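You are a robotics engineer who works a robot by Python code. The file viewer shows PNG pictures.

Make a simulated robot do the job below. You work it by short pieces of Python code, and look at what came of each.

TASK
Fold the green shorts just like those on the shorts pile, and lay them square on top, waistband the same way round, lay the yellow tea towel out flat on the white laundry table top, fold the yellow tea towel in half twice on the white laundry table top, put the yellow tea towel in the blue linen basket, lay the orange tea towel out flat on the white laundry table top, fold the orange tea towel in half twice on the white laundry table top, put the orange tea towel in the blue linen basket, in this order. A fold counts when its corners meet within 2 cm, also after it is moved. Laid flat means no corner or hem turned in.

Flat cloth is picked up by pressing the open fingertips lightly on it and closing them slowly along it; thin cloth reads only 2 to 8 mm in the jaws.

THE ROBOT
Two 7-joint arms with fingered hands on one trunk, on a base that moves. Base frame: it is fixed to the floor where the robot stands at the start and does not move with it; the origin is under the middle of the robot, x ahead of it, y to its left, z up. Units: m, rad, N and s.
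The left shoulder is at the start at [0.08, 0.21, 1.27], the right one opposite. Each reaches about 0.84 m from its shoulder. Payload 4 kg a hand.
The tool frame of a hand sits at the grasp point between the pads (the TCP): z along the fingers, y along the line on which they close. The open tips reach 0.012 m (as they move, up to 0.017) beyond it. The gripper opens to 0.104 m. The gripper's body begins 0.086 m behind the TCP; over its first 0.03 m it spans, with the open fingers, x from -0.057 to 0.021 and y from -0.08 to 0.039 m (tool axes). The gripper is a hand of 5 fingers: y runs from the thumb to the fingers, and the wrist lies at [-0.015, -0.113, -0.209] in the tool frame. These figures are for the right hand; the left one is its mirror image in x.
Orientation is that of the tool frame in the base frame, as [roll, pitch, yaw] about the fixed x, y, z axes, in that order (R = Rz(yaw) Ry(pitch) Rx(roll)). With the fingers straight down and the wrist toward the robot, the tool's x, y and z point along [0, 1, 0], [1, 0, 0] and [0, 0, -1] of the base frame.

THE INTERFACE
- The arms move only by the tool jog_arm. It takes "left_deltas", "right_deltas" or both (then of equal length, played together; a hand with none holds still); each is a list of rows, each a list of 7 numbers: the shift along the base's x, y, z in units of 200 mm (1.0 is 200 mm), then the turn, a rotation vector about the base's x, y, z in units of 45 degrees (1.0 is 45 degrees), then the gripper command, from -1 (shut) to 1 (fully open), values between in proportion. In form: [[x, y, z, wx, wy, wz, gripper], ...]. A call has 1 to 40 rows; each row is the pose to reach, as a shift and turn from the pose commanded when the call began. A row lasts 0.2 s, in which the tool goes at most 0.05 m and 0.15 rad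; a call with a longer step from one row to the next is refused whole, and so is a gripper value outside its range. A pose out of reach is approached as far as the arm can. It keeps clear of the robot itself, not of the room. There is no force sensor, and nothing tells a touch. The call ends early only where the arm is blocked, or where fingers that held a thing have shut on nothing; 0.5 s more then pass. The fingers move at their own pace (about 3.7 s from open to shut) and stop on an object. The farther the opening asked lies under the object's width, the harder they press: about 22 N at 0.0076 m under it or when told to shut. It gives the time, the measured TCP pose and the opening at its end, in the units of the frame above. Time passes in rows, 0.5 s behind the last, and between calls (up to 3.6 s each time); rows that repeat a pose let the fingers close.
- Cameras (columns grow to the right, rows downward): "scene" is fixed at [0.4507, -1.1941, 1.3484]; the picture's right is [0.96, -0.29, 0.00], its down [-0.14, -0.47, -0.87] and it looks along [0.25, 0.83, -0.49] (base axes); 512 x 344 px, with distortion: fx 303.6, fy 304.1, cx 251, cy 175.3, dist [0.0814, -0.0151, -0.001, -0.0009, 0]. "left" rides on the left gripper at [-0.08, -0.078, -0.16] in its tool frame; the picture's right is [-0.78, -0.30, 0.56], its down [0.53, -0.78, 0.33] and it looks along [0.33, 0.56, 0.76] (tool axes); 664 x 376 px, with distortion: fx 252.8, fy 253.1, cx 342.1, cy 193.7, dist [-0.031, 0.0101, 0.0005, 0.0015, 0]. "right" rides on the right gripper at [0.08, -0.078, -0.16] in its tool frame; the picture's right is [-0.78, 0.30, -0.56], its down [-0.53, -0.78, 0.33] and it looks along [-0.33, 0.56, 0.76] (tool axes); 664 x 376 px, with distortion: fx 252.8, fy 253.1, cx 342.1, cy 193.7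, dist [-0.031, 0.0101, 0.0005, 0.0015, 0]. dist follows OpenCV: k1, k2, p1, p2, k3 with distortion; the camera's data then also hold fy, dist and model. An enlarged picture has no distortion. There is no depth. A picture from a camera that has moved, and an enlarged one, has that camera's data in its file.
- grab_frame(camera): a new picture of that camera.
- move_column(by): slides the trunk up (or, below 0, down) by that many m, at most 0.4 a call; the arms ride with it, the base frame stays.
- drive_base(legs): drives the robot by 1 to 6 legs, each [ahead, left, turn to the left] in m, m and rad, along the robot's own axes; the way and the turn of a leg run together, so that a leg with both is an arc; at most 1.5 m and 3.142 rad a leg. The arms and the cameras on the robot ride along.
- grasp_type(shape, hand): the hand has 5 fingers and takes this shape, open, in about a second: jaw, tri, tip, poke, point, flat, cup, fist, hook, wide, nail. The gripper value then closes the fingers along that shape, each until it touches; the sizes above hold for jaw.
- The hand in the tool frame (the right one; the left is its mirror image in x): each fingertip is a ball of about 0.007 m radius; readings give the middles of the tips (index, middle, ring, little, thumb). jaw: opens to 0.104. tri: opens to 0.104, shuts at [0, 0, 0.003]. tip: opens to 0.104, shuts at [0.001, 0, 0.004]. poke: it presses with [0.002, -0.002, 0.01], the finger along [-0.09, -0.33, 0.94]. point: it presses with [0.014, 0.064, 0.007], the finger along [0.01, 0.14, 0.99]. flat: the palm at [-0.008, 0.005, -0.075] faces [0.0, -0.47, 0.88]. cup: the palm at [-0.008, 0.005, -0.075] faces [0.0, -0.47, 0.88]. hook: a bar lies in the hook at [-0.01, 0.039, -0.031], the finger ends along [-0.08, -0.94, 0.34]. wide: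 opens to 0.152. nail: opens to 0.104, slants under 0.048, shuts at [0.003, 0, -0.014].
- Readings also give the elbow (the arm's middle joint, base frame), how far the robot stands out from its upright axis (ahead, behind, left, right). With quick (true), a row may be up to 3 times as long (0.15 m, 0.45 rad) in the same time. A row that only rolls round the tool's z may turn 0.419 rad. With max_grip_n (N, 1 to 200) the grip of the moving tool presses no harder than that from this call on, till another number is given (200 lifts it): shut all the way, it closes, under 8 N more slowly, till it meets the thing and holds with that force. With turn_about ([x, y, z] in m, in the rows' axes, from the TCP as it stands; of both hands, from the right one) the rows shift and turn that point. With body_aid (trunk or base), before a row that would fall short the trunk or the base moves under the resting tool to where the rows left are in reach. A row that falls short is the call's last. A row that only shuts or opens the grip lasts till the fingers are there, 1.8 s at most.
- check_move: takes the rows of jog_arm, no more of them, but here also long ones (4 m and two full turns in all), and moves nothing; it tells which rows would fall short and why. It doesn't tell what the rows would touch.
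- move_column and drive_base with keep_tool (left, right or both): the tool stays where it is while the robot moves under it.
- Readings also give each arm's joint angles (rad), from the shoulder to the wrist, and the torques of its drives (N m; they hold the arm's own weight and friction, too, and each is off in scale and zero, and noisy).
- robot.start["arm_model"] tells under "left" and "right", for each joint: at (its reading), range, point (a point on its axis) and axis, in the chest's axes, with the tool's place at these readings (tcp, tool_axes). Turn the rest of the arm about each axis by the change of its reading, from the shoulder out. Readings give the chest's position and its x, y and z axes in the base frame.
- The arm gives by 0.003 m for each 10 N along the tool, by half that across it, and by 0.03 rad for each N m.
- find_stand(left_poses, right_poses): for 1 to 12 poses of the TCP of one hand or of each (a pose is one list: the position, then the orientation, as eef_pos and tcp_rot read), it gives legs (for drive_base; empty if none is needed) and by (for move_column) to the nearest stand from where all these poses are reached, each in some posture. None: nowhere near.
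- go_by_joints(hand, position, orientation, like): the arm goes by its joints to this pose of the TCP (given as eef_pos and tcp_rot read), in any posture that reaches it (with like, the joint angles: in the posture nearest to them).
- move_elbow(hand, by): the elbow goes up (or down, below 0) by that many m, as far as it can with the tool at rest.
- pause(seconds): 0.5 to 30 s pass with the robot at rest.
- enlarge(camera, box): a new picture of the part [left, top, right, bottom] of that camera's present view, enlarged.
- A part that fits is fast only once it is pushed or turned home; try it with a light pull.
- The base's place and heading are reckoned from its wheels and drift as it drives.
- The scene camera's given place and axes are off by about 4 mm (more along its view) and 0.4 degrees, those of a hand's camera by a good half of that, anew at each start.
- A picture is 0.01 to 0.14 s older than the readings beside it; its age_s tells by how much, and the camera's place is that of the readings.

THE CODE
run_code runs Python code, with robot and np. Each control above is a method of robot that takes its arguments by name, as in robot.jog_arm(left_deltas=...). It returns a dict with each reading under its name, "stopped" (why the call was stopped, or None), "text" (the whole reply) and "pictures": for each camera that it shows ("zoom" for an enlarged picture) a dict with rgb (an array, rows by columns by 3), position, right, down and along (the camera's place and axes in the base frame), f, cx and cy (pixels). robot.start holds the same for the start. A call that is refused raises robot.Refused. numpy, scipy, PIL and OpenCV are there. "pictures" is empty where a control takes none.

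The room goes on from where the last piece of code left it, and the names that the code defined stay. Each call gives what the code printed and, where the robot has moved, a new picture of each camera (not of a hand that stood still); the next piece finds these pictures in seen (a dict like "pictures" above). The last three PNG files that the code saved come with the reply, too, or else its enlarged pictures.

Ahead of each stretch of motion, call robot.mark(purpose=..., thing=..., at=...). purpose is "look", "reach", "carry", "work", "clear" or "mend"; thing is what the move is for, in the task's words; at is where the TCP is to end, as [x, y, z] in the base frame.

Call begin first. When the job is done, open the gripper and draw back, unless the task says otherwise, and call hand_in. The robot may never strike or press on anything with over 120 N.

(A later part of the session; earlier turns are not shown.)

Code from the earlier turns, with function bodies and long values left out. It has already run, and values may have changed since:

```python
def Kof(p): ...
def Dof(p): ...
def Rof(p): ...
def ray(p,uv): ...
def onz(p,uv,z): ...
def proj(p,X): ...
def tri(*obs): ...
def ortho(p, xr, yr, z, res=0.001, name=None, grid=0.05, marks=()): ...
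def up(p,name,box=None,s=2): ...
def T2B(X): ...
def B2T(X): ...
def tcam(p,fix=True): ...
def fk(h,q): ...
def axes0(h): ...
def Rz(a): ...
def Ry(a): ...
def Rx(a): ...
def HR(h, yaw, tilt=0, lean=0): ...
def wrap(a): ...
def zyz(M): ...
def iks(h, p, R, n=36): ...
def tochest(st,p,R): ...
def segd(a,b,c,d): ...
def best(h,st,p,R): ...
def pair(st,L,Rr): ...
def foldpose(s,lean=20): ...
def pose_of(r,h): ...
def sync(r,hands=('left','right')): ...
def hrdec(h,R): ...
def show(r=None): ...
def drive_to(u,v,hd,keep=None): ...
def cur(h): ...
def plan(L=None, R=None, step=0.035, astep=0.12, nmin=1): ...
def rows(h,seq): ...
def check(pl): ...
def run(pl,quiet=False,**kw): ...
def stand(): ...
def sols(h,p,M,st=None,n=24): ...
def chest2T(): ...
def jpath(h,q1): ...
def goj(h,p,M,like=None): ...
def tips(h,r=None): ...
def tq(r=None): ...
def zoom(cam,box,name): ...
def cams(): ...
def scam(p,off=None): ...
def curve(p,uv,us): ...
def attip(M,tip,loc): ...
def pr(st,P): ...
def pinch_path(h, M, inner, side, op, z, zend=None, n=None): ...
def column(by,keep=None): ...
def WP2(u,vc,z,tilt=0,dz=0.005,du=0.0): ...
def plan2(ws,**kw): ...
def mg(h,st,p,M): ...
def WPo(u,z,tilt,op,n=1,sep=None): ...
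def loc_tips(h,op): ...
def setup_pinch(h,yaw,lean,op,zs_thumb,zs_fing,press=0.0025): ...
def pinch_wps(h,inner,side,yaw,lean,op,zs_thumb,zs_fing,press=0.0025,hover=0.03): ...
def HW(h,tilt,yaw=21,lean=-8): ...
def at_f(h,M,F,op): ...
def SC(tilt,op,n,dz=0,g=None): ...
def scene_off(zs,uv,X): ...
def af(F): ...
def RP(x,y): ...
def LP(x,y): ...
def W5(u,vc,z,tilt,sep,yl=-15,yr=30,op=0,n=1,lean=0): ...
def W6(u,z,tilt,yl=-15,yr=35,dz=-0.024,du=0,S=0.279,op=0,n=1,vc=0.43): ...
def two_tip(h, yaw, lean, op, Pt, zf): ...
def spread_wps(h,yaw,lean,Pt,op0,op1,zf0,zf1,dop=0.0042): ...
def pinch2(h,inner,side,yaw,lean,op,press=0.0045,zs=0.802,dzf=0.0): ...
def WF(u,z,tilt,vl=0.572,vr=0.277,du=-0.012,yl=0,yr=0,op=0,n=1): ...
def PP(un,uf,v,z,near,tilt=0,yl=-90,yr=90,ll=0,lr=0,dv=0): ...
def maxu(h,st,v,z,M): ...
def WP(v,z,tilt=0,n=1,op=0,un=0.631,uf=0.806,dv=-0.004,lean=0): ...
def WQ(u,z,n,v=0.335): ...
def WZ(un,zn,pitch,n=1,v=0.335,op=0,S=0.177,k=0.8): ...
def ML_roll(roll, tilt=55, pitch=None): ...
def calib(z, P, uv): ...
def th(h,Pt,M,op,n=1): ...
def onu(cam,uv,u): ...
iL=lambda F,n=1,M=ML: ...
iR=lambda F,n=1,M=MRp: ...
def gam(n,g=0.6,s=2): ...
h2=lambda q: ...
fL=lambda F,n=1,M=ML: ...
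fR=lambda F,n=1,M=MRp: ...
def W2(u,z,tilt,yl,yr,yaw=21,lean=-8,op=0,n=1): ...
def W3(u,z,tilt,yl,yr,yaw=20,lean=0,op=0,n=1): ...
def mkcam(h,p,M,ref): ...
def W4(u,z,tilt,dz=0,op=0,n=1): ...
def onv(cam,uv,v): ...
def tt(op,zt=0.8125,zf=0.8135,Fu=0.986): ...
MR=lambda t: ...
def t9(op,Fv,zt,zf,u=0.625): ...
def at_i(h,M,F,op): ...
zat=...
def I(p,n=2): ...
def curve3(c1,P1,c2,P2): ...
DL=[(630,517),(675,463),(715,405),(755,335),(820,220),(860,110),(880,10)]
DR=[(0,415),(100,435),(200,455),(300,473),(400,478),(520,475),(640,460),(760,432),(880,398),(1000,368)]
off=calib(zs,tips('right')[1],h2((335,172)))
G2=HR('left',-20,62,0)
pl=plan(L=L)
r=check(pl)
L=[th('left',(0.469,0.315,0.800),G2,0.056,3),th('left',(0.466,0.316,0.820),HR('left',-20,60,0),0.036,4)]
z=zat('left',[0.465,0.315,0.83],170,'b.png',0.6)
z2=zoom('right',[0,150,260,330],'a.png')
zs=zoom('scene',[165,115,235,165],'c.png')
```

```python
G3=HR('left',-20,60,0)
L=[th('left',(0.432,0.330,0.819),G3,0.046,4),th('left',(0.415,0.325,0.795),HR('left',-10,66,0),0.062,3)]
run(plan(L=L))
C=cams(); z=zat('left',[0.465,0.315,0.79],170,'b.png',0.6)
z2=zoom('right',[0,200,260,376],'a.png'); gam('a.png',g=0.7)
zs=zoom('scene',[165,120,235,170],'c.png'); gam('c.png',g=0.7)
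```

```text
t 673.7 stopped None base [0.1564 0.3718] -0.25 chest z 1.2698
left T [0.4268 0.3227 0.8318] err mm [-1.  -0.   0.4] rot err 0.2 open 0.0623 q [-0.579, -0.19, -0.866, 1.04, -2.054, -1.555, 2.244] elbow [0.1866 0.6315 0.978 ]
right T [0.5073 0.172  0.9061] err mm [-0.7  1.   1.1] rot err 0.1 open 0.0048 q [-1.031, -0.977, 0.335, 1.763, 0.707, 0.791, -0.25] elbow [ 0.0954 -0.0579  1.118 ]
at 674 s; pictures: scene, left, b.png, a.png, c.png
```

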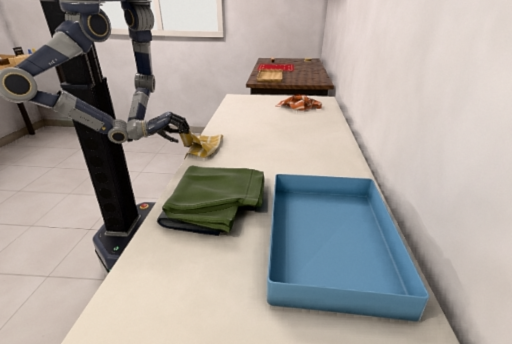

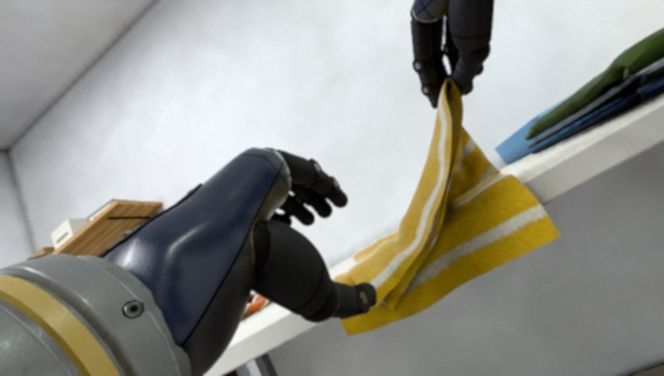

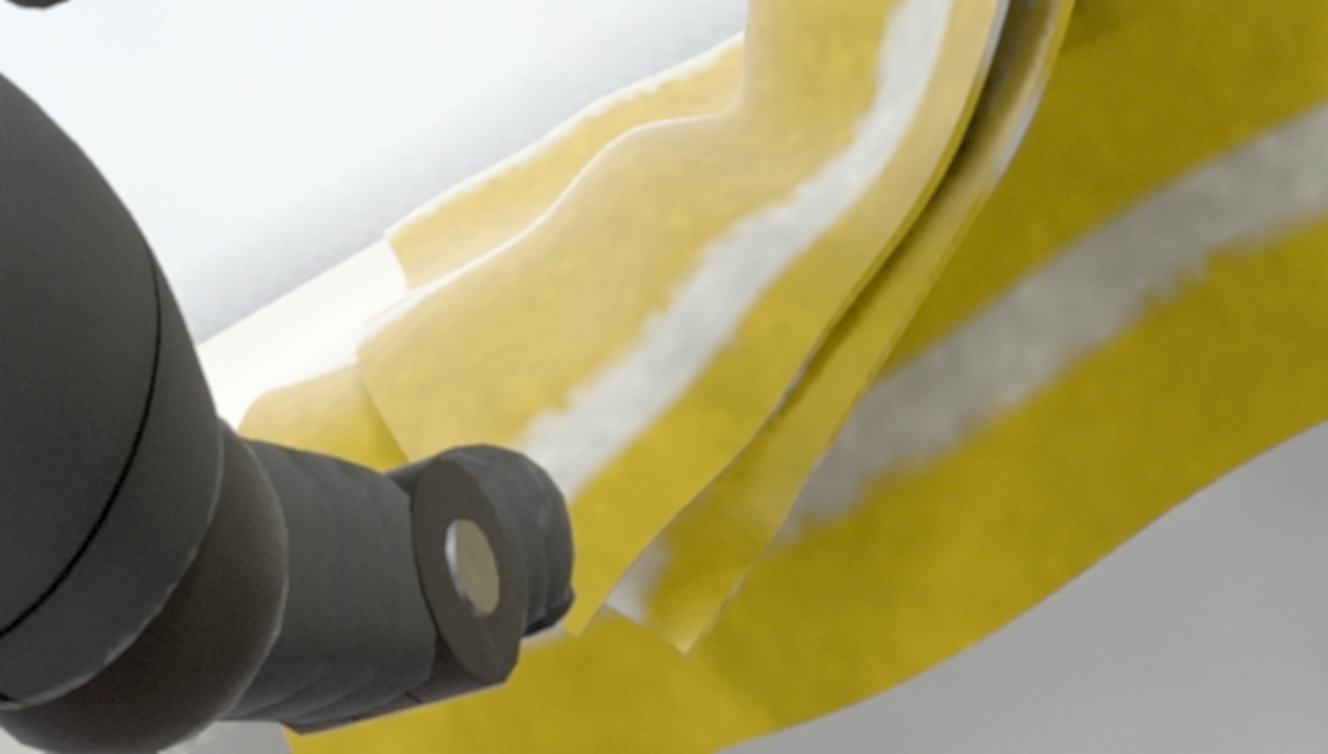

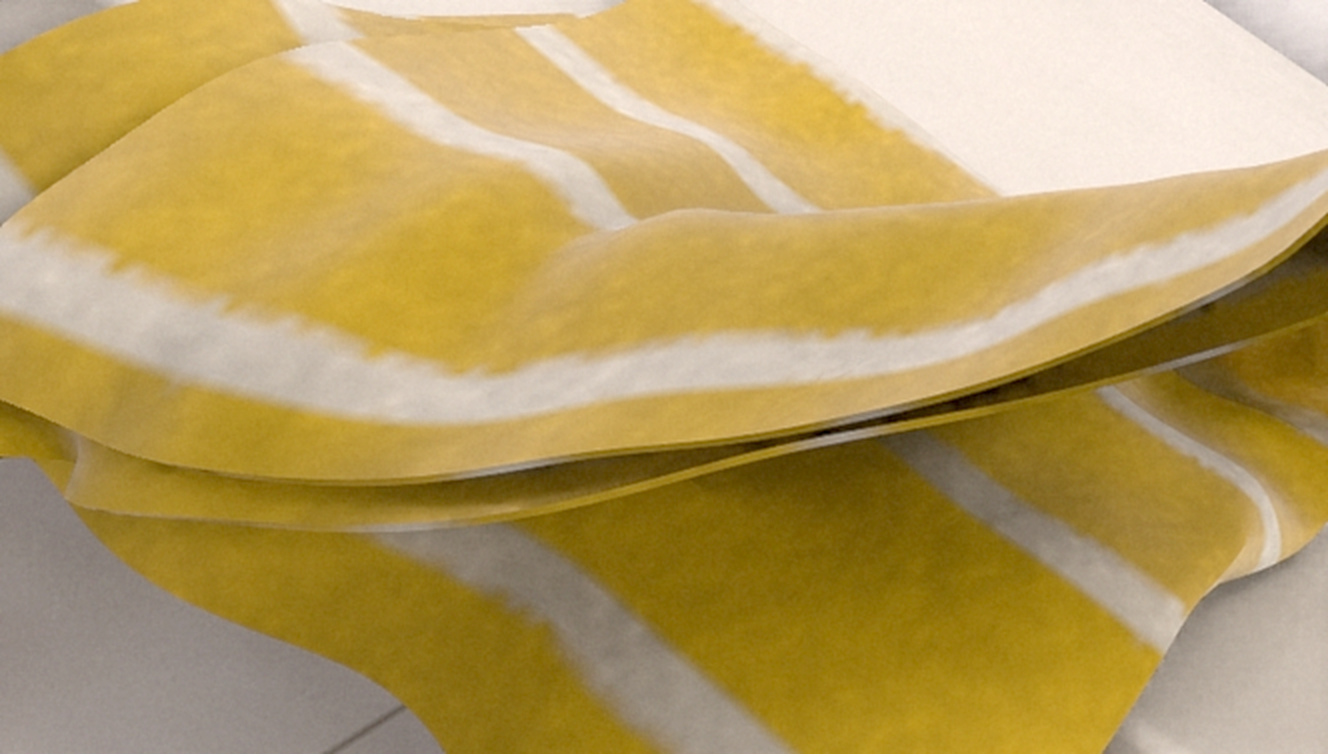

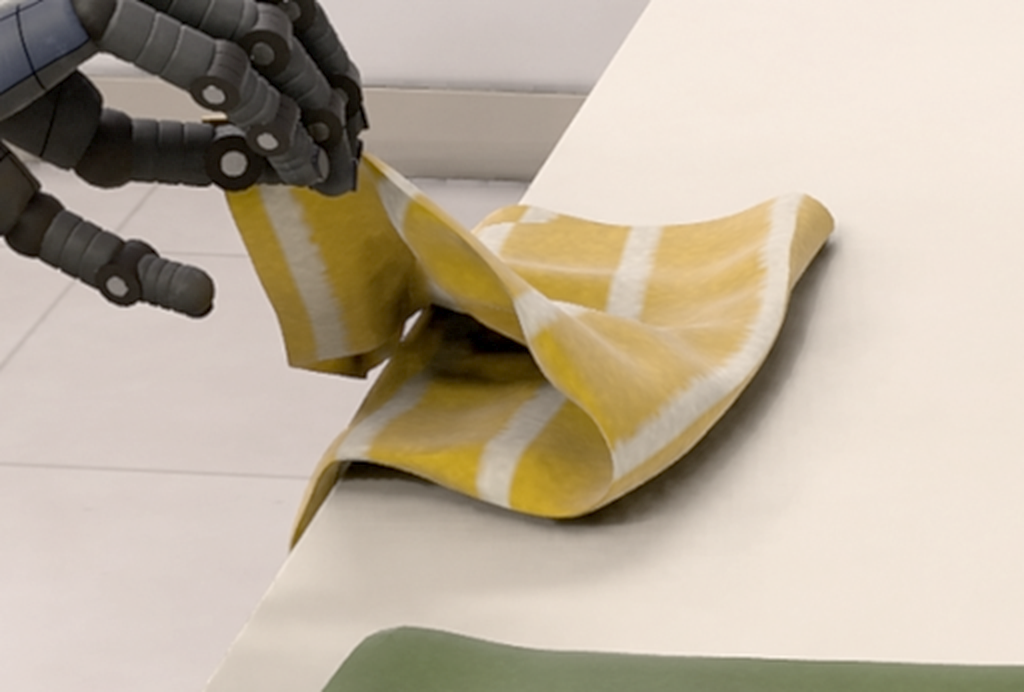

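```python
G4=HR('left',-2,72,0)
L=[th('left',(0.425,0.303,0.762),G4,0.07,3),th('left',(0.468,0.300,0.763),G4,0.07,3),th('left',(0.467,0.301,0.790),G4,0.060,3),th('left',(0.463,0.304,0.818),HR('left',-2,68,0),0.040,5)]
pl=plan(L=L); r=check(pl)
if 'every row' in r['text']:
    run(pl)
    C=cams(); z=zat('left',[0.46,0.31,0.83],170,'b.png',0.6)
    z2=zoom('right',[0,150,260,330],'a.png'); gam('a.png',g=0.7)
```

```text
14 rows: every row is in reach
left fingertips at the last pose, as now bent (base frame): [[0.564, 0.088, 0.879], [0.571, 0.104, 0.879], [0.575, 0.121, 0.88], [0.572, 0.139, 0.887], [0.54, 0.106, 0.808]]
t 677.7 stopped None base [0.1564 0.3718] -0.25 chest z 1.2694
left T [0.4696 0.304  0.8451] err mm [-1.   0.2  0.5] rot err 0.4 open 0.04 q [-0.716, 0.073, -0.972, 0.93, -1.698, -1.758, 2.143] elbow [0.2551 0.5862 0.969 ]
right T [0.5073 0.1718 0.9056] err mm [-0.7  0.8  0.6] rot err 0.1 open 0.0048 q [-1.031, -0.977, 0.335, 1.763, 0.707, 0.791, -0.25] elbow [ 0.0954 -0.0579  1.118 ]
at 678 s; pictures: scene, left, b.png, a.png
```

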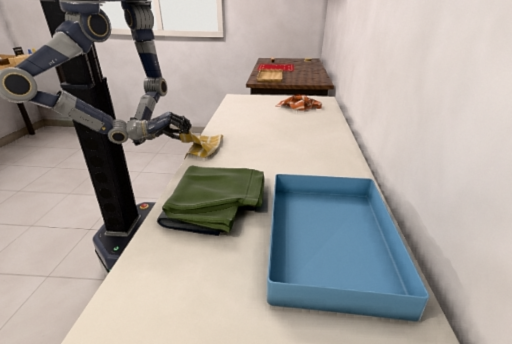

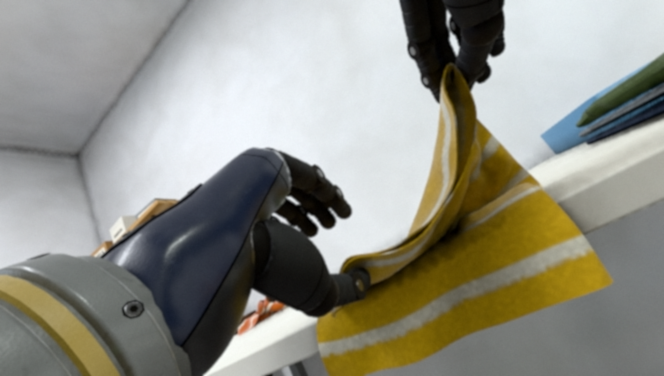

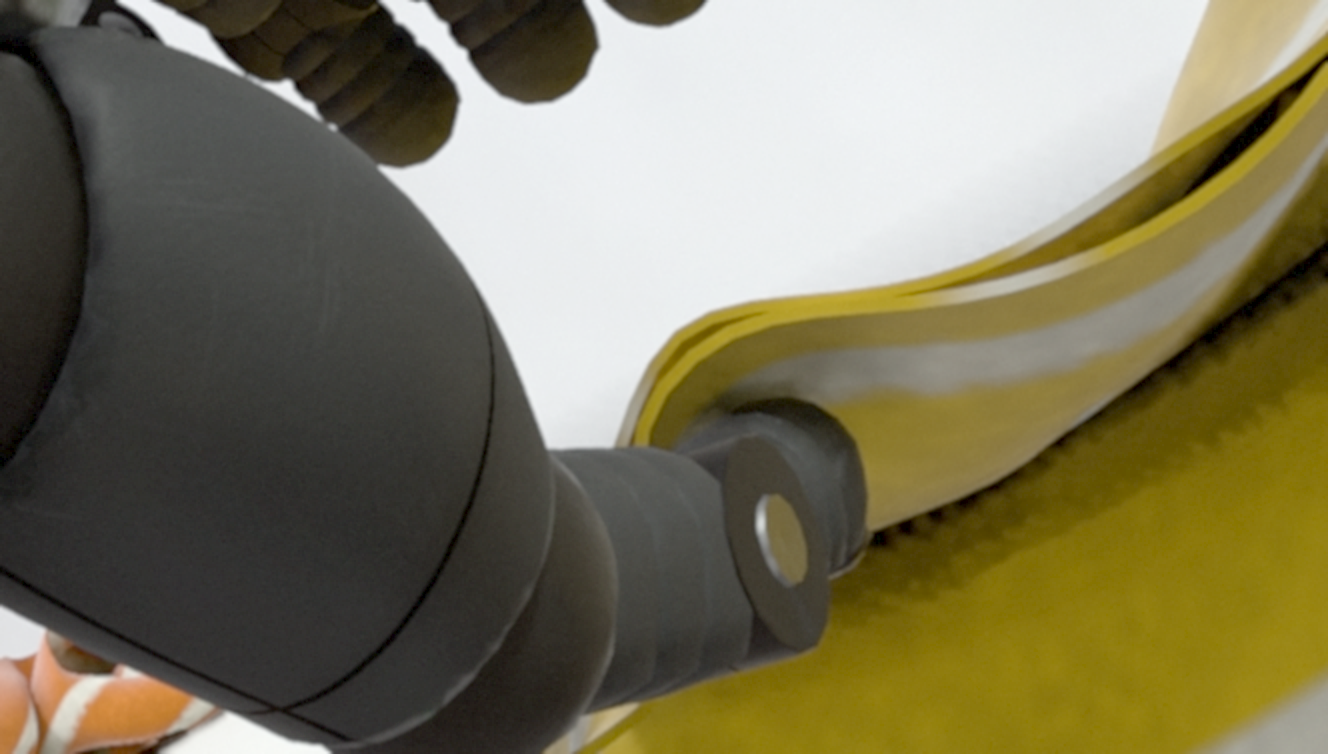

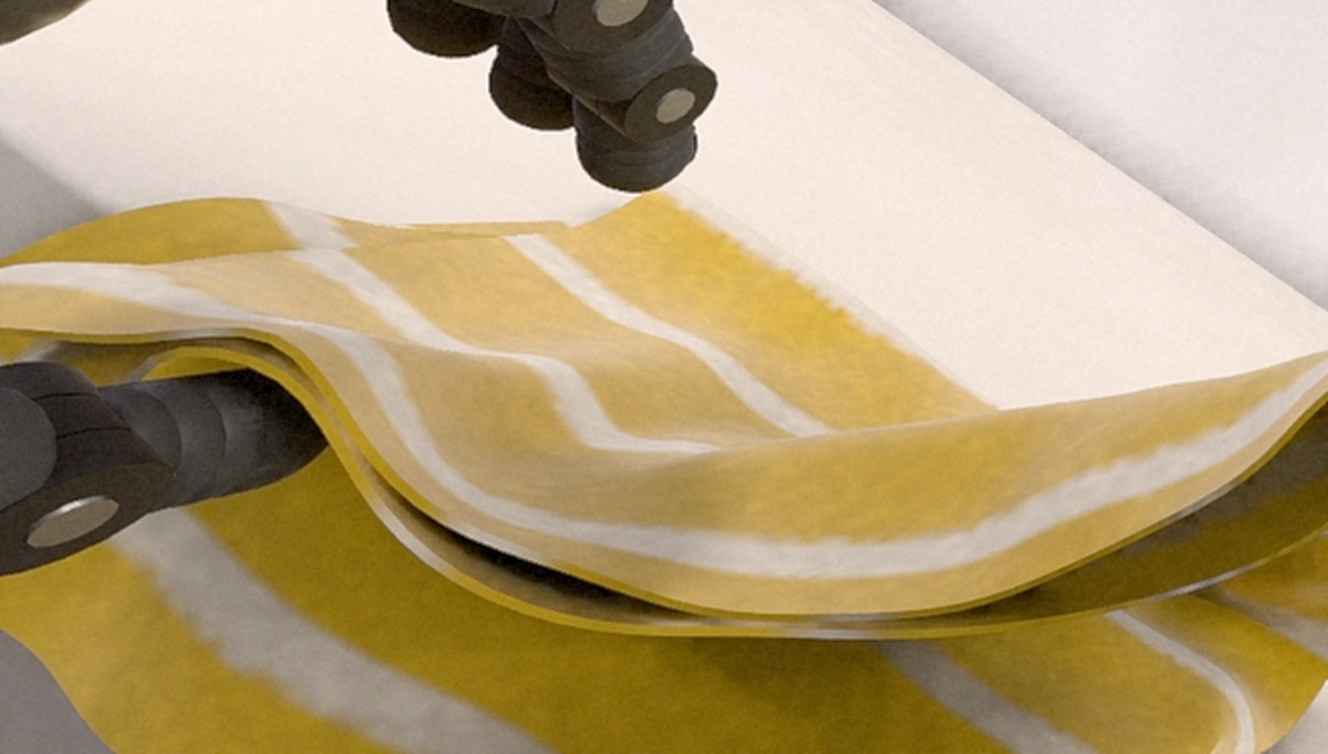

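```python
G5=HR('left',-2,65,0)
L=[th('left',(0.464,0.306,0.824),G5,0.012,7)]
L+=[(L[-1][0],G5,0.0,1),(L[-1][0],G5,0.0,3)]
run(plan(L=L),max_grip_n=10)
pl=plan(L=[((0.495,0.325,0.875),HR('left',-5,58,0),0),((0.52,0.338,0.92),HR('left',-8,52,0),0)],R=[((0.512,0.170,0.91),HR('right',18,54,0),0),((0.52,0.168,0.92),HR('right',15,52,0),0)],step=0.02)
r=check(pl)
if 'every row' in r['text']:
    run(pl)
    C=cams(); z=zat('left',[0.52,0.27,0.88],330,'b.png',0.6); z2=zat('right',[0.52,0.29,0.90],330,'a.png',0.7)
```

```text
t 680.5 stopped None base [0.1564 0.3718] -0.25 chest z 1.2694
left T [0.4664 0.3058 0.8379] err mm [-0.7 -0.   0.4] rot err 0.3 open 0.0 q [-0.698, 0.044, -0.963, 0.969, -1.691, -1.716, 2.131] elbow [0.2483 0.5921 0.969 ]
right T [0.5073 0.1718 0.9056] err mm [-0.7  0.8  0.6] rot err 0.1 open 0.0048 q [-1.031, -0.977, 0.335, 1.763, 0.707, 0.791, -0.25] elbow [ 0.0954 -0.0579  1.118 ]
6 rows: every row is in reach
left fingertips at the last pose, as now bent (base frame): [[0.611, 0.105, 0.92], [0.621, 0.12, 0.92], [0.624, 0.138, 0.92], [0.624, 0.155, 0.929], [0.607, 0.115, 0.911]]
right fingertips at the last pose, as now bent (base frame): [[0.554, -0.038, 0.926], [0.548, -0.054, 0.924], [0.544, -0.071, 0.923], [0.533, -0.084, 0.933], [0.543, -0.041, 0.918]]
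t 682.3 stopped None base [0.1564 0.3718] -0.25 chest z 1.2694
left T [0.5193 0.3392 0.9208] err mm [-0.7  1.2  0.8] rot err 0.3 open 0.0 q [-0.52, -0.34, -0.536, 1.688, -1.864, -0.932, 1.78] elbow [0.1401 0.6469 0.993 ]
right T [0.5189 0.1689 0.9206] err mm [-1.1  0.9  0.6] rot err 0.1 open 0.0048 q [-0.913, -0.958, 0.347, 1.88, 0.777, 0.62, -0.358] elbow [ 0.0718 -0.0374  1.112 ]
at 683 s; pictures: scene, right, left, b.png, a.png
```

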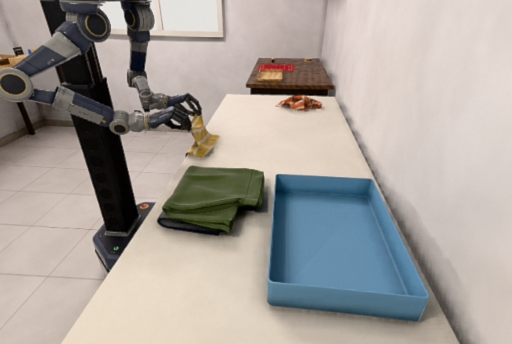

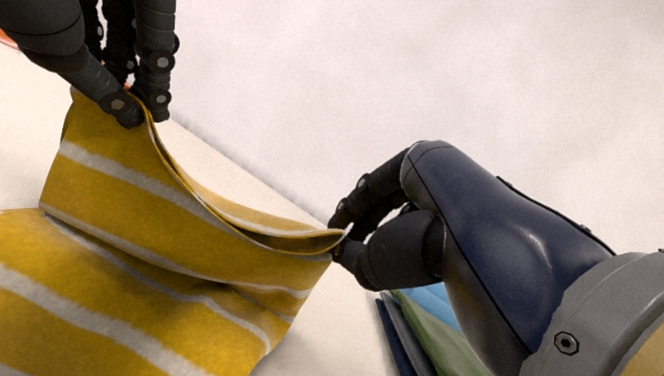

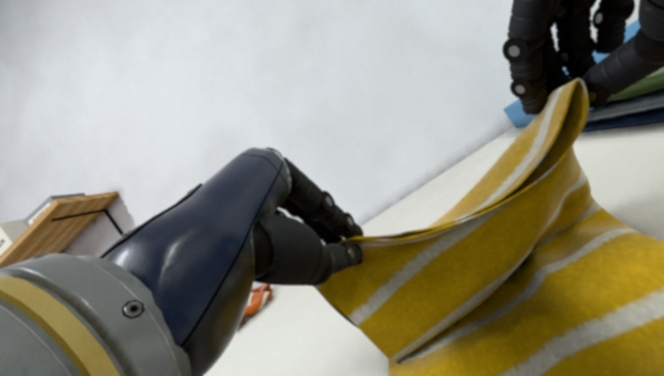

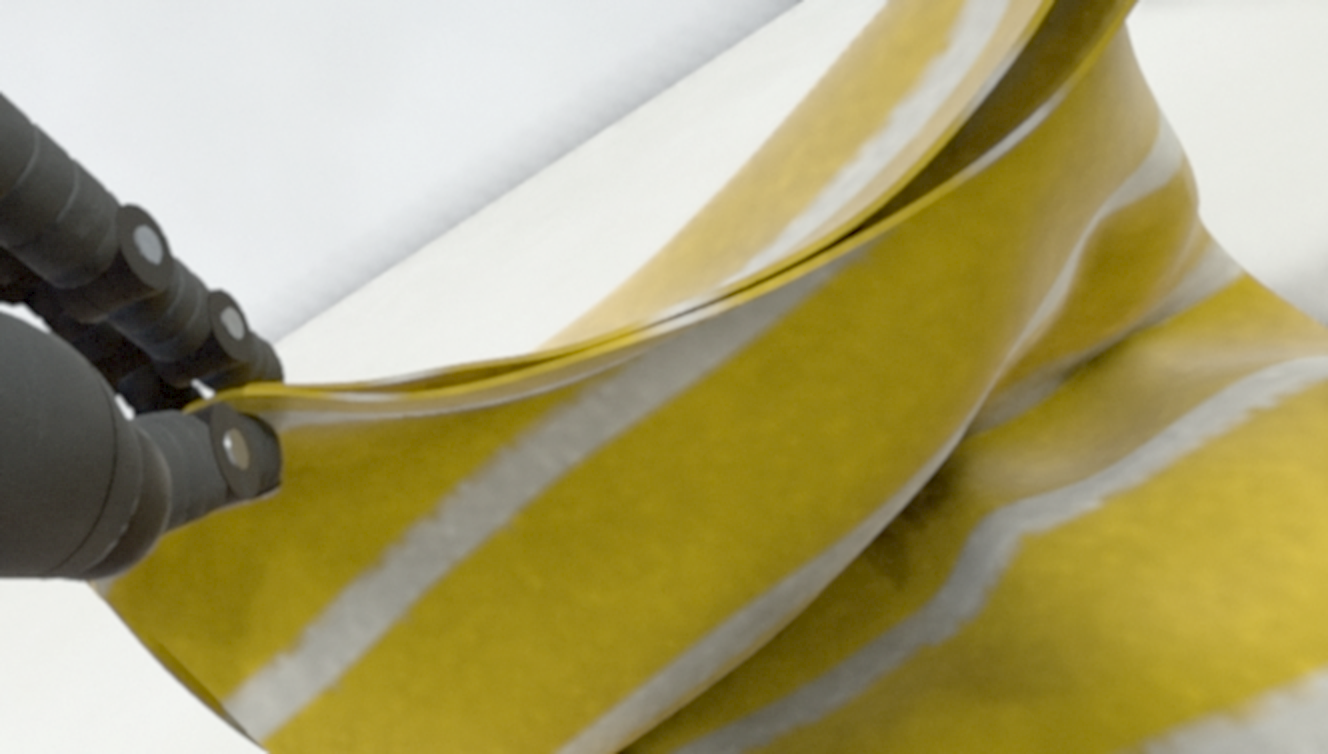

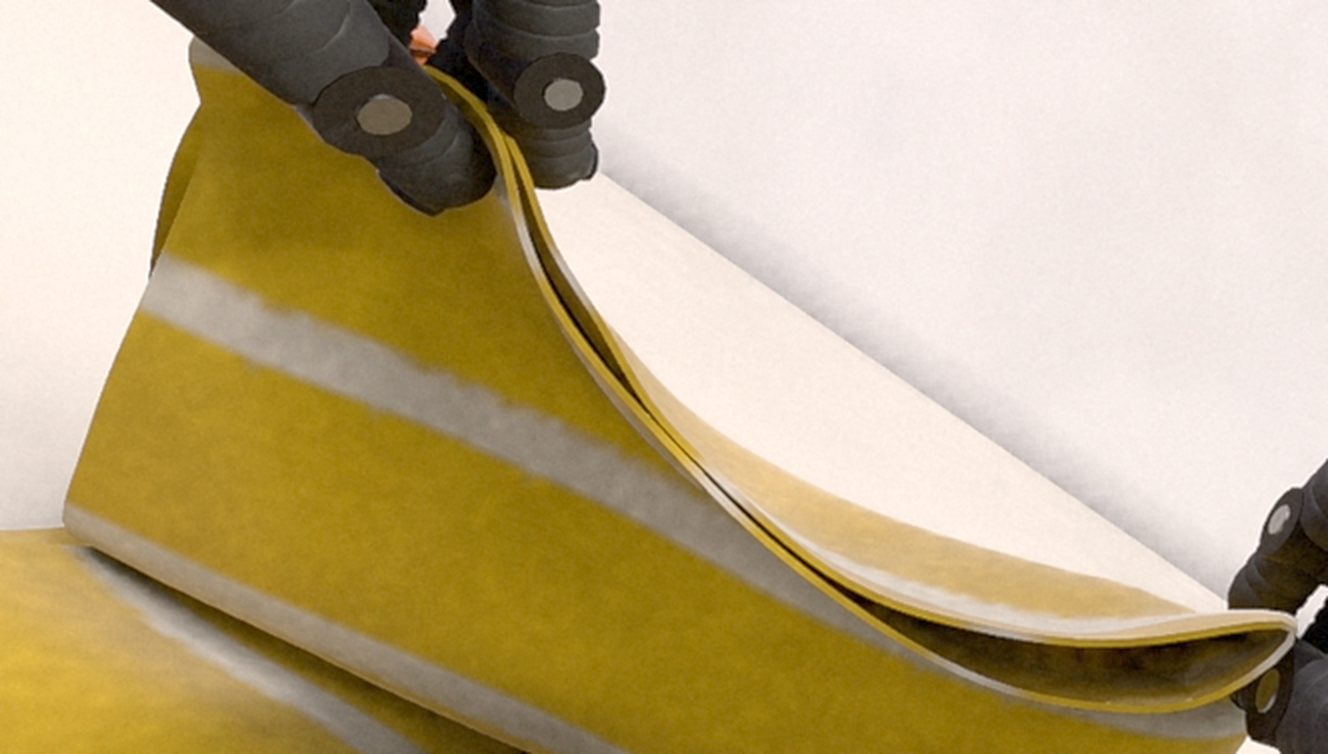

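```python
vl,vr=0.346,0.168
def WY(u,z,tilt,yl=-8,yr=12,n=1,op=0,dv=0,du=0): return (([u+du/2,vl+dv,z],HR('left',yl,tilt,0),op,n),([u-du/2,vr+dv,z],HR('right',yr,tilt,0),op,n))
full=[WY(0.51,0.98,45),WY(0.49,1.04,38),WY(0.472,1.085,32),WY(0.56,1.08,22),WY(0.66,1.05,12),WY(0.75,0.99,5),WY(0.81,0.93,0),WY(0.72,0.965,10),WY(0.63,0.90,15),WY(0.56,0.82,15)]
r=check(plan2(full))
if 'every row' in r['text']:
    robot.mark(purpose='work',thing='yellow tea towel',at=T2B([0.56,0.26,0.82]).tolist())
    run(plan2(full[:3],step=0.03))
    C=cams(); zs=zoom('scene',[140,60,260,170],'c.png'); gam('c.png',g=0.7)
```

```text
30 rows: right hand would fall short: row 5, 6, 7, 8, 9, 10, 11, 12 (row 5: the arm would meet the robot's body; short by 0.021 m and 0.052 rad; another posture of the arm reaches the last pose; with body_aid the robot looks for a place from which the rows are in reach)
left fingertips at the last pose, as now bent (base frame): [[0.65, 0.097, 0.817], [0.659, 0.113, 0.817], [0.664, 0.13, 0.82], [0.67, 0.144, 0.832], [0.643, 0.11, 0.814]]
right fingertips at the last pose, as now bent (base frame): [[0.593, -0.054, 0.819], [0.586, -0.07, 0.82], [0.58, -0.086, 0.821], [0.576, -0.101, 0.834], [0.579, -0.056, 0.819]]
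at 683 s; pictures: scene
```

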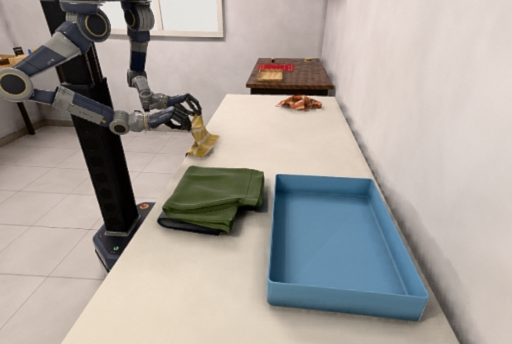

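```python
full=[WY(0.535,0.98,45),WY(0.545,1.04,40),WY(0.545,1.085,36),WY(0.60,1.075,25),WY(0.68,1.04,12),WY(0.75,0.99,5),WY(0.81,0.93,0),WY(0.72,0.965,10),WY(0.63,0.90,15),WY(0.56,0.82,15)]
r=check(plan2(full))
if 'every row' in r['text']:
    robot.mark(purpose='work',thing='yellow tea towel',at=T2B([0.56,0.26,0.82]).tolist())
    run(plan2(full[:3],step=0.03))
    C=cams(); zs=zoom('scene',[140,60,260,170],'c.png'); gam('c.png',g=0.7)
```

```text
28 rows: right hand would fall short: row 6 (row 6: the arm would meet the robot's body; short by 0.008 m and 0.017 rad; another posture of the arm reaches the last pose; with body_aid the robot looks for a place from which the rows are in reach)
left fingertips at the last pose, as now bent (base frame): [[0.65, 0.097, 0.817], [0.659, 0.113, 0.817], [0.664, 0.13, 0.82], [0.67, 0.144, 0.832], [0.643, 0.11, 0.814]]
right fingertips at the last pose, as now bent (base frame): [[0.593, -0.054, 0.819], [0.586, -0.07, 0.82], [0.58, -0.086, 0.821], [0.576, -0.101, 0.834], [0.579, -0.056, 0.819]]
at 683 s; pictures: scene
```

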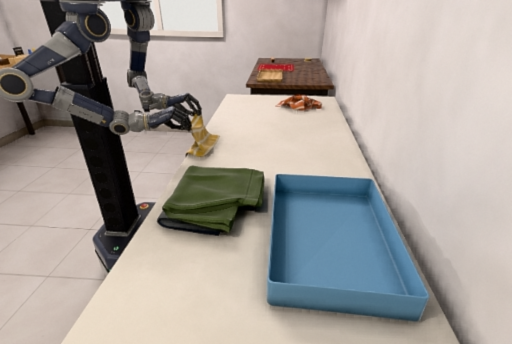

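```python
for a in ([WY(0.54,0.98,50),WY(0.55,1.04,48),WY(0.55,1.085,46),WY(0.61,1.07,36),WY(0.68,1.04,20)],
          [WY(0.545,0.98,45),WY(0.56,1.04,40),WY(0.56,1.08,38),WY(0.62,1.065,27),WY(0.68,1.04,14)]):
    full=a+[WY(0.75,0.99,8),WY(0.81,0.93,2),WY(0.72,0.965,10),WY(0.63,0.90,15),WY(0.56,0.82,15)]
    r=check(plan2(full))
    if 'every row' in r['text']: break
if 'every row' in r['text']:
    robot.mark(purpose='work',thing='yellow tea towel',at=T2B([0.56,0.26,0.82]).tolist())
    run(plan2(full[:3],step=0.03))
    C=cams(); zs=zoom('scene',[140,60,260,170],'c.png'); gam('c.png',g=0.7)
```

```text
28 rows: every row is in reach
left fingertips at the last pose, as now bent (base frame): [[0.65, 0.097, 0.817], [0.659, 0.113, 0.817], [0.664, 0.13, 0.82], [0.67, 0.144, 0.832], [0.643, 0.11, 0.814]]
right fingertips at the last pose, as now bent (base frame): [[0.593, -0.054, 0.819], [0.586, -0.07, 0.82], [0.58, -0.086, 0.821], [0.576, -0.101, 0.834], [0.579, -0.056, 0.819]]
t 685.1 stopped None base [0.1564 0.3718] -0.25 chest z 1.2692
left T [0.5495 0.3465 1.0851] err mm [-0.5  0.5  0.1] rot err 0.2 open 0.0 q [-0.414, -0.075, -0.691, 2.192, -1.147, -1.119, 0.855] elbow [0.2073 0.6076 0.971 ]
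right T [0.5503 0.1688 1.0862] err mm [0.3 0.8 1.2] rot err 0.4 open 0.0048 q [-0.36, -0.66, 0.574, 2.466, 0.845, -0.468, -0.468] elbow [0.0467 0.1016 1.042 ]
at 686 s; pictures: scene, right, left, c.png
```

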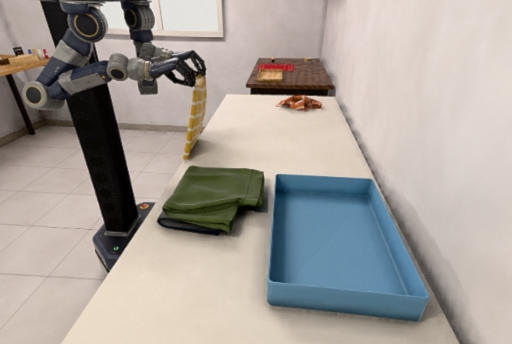

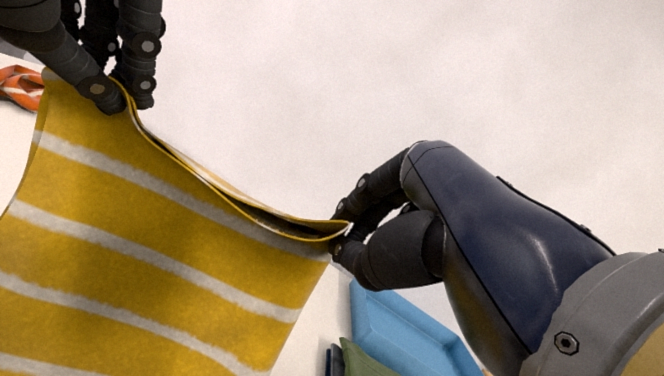

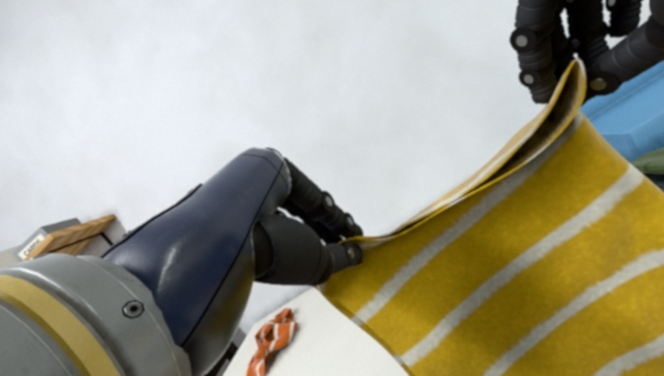

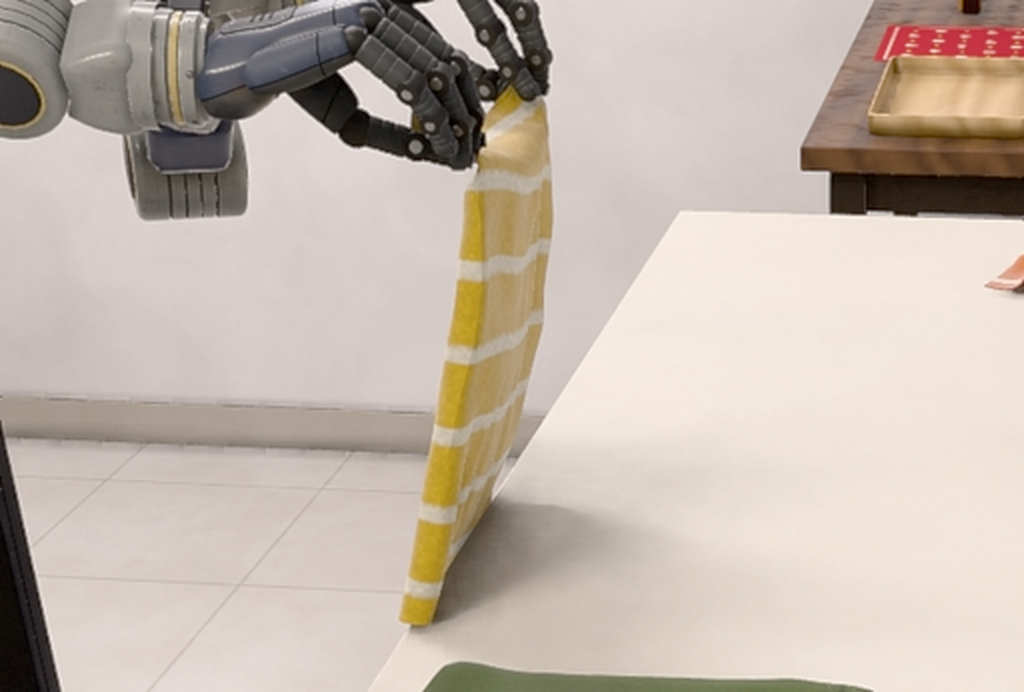

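```python
zs=zoom('scene',[172,120,222,168],'c.png'); gam('c.png',g=0.7)
```

```text
at 686 s; pictures: c.png
```

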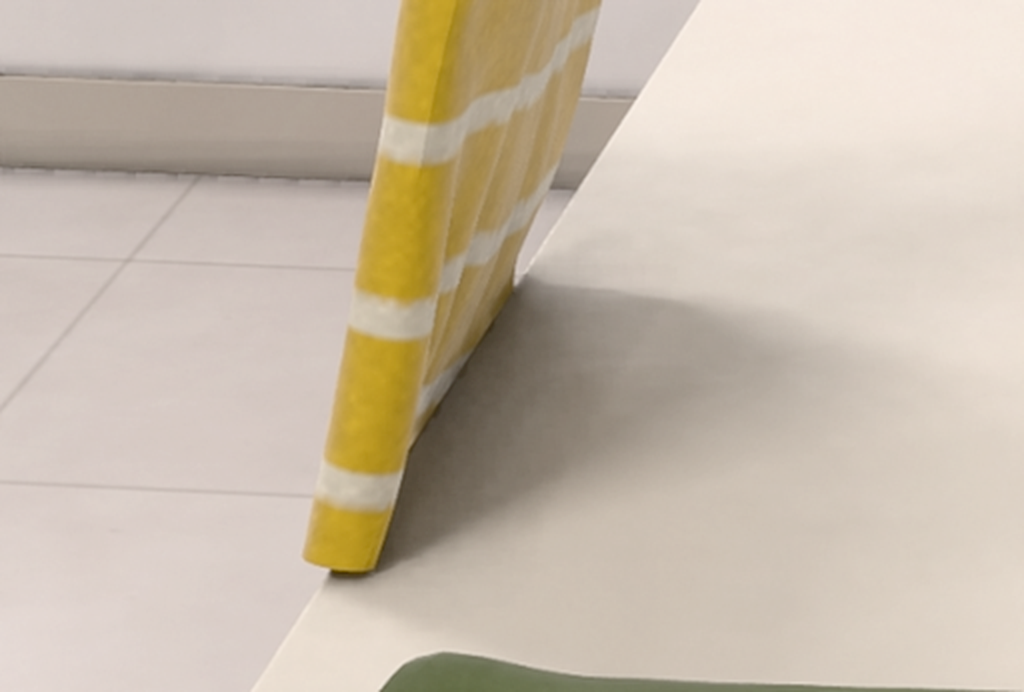

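```python
ws=[WY(0.60,1.062,38,du=0.004),WY(0.665,1.01,24,du=0.008),WY(0.72,0.962,12,du=0.012),WY(0.758,0.932,4,du=0.014)]
pl=plan2(ws,step=0.025); r=check(pl)
if 'every row' in r['text']:
    run(pl)
    C=cams(); zs=zoom('scene',[170,95,270,170],'c.png'); gam('c.png',g=0.7)
    ortho(C['right'],(0.48,0.80),(0.10,0.44),0.805,res=0.0005,name='a.png',grid=0.02)
    ortho(C['left'],(0.48,0.80),(0.10,0.44),0.805,res=0.0005,name='b.png',grid=0.02)
```

```text
12 rows: every row is in reach
left fingertips at the last pose, as now bent (base frame): [[0.839, 0.019, 0.928], [0.848, 0.035, 0.928], [0.853, 0.052, 0.932], [0.862, 0.064, 0.944], [0.831, 0.032, 0.928]]
right fingertips at the last pose, as now bent (base frame): [[0.769, -0.127, 0.929], [0.762, -0.143, 0.931], [0.757, -0.159, 0.932], [0.755, -0.174, 0.945], [0.755, -0.129, 0.932]]
t 688.8 stopped None base [0.1564 0.3719] -0.25 chest z 1.2698
left T [0.7639 0.3468 0.9325] err mm [-1.1  0.8  0.5] rot err 0.1 open 0.0 q [-0.218, 0.698, -0.414, 1.223, -0.061, -1.229, 0.494] elbow [0.4125 0.5486 1.028 ]
right T [0.7497 0.1695 0.9325] err mm [-1.3  1.5  0.5] rot err 0.3 open 0.0048 q [-0.311, 0.552, 0.56, 1.487, 0.035, -1.314, -0.49] elbow [0.3681 0.2142 1.006 ]
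at 689 s; pictures: scene, right, left, c.png, a.png, b.png
```

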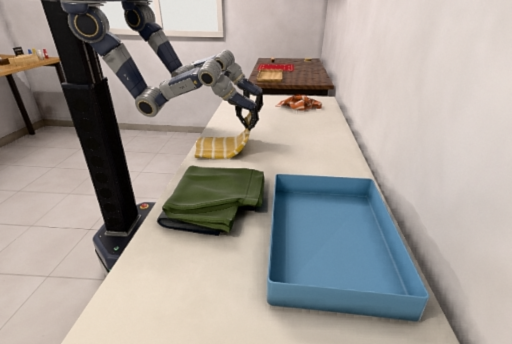

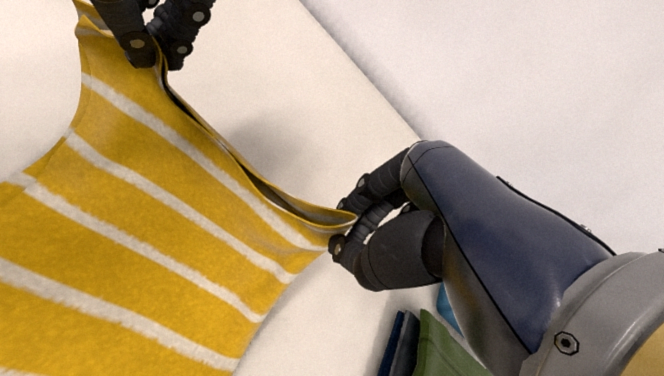

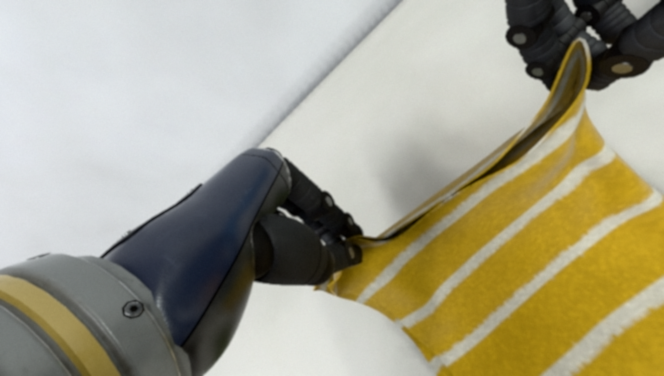

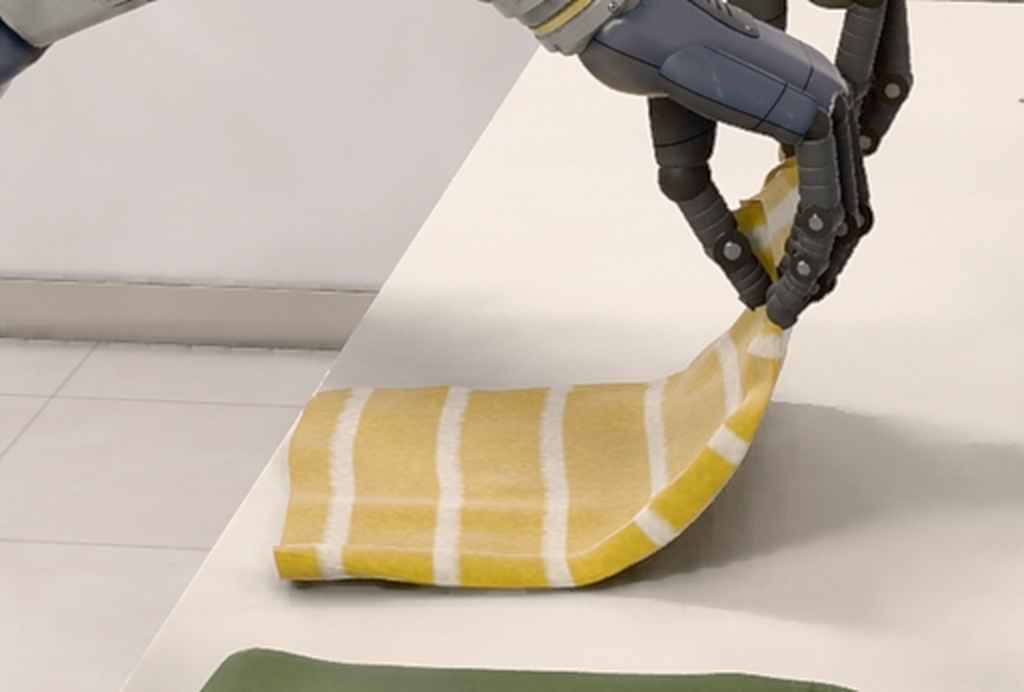

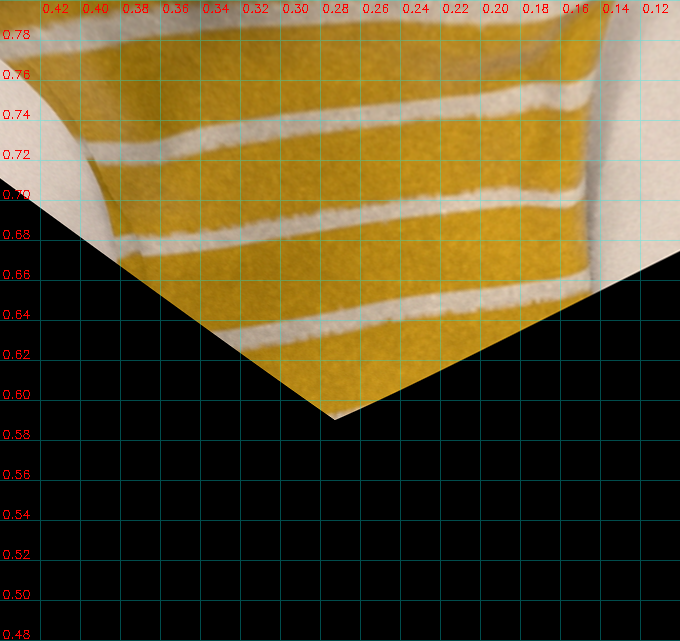

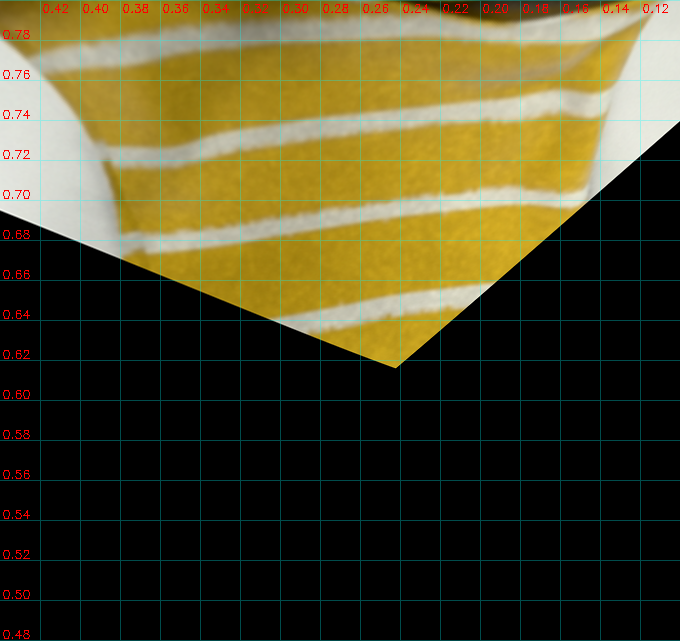

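```python
run(plan(L=[((0.802,0.342,0.928),HR('left',-4,2,0),0,3)],R=[((0.752,0.171,0.932),HR('right',16,4,0),0,3)]))
C=cams(); zs=zoom('scene',[170,105,270,170],'c.png'); gam('c.png',g=0.7)
ortho(C['right'],(0.56,0.80),(0.10,0.44),0.805,res=0.0005,name='a.png',grid=0.02)
```

```text
t 690.4 stopped None base [0.1564 0.3718] -0.25 chest z 1.2692
left T [0.8018 0.3424 0.9278] err mm [-0.2  0.4 -0.2] rot err 0.3 open 0.0 q [-0.262, 0.838, -0.384, 0.984, -0.052, -1.182, 0.552] elbow [0.4418 0.5326 1.055 ]
right T [0.752  0.1723 0.9323] err mm [0.  1.3 0.3] rot err 0.2 open 0.0048 q [-0.307, 0.576, 0.583, 1.464, 0.066, -1.339, -0.574] elbow [0.374  0.2155 1.008 ]
at 690 s; pictures: scene, right, left, c.png, a.png
```

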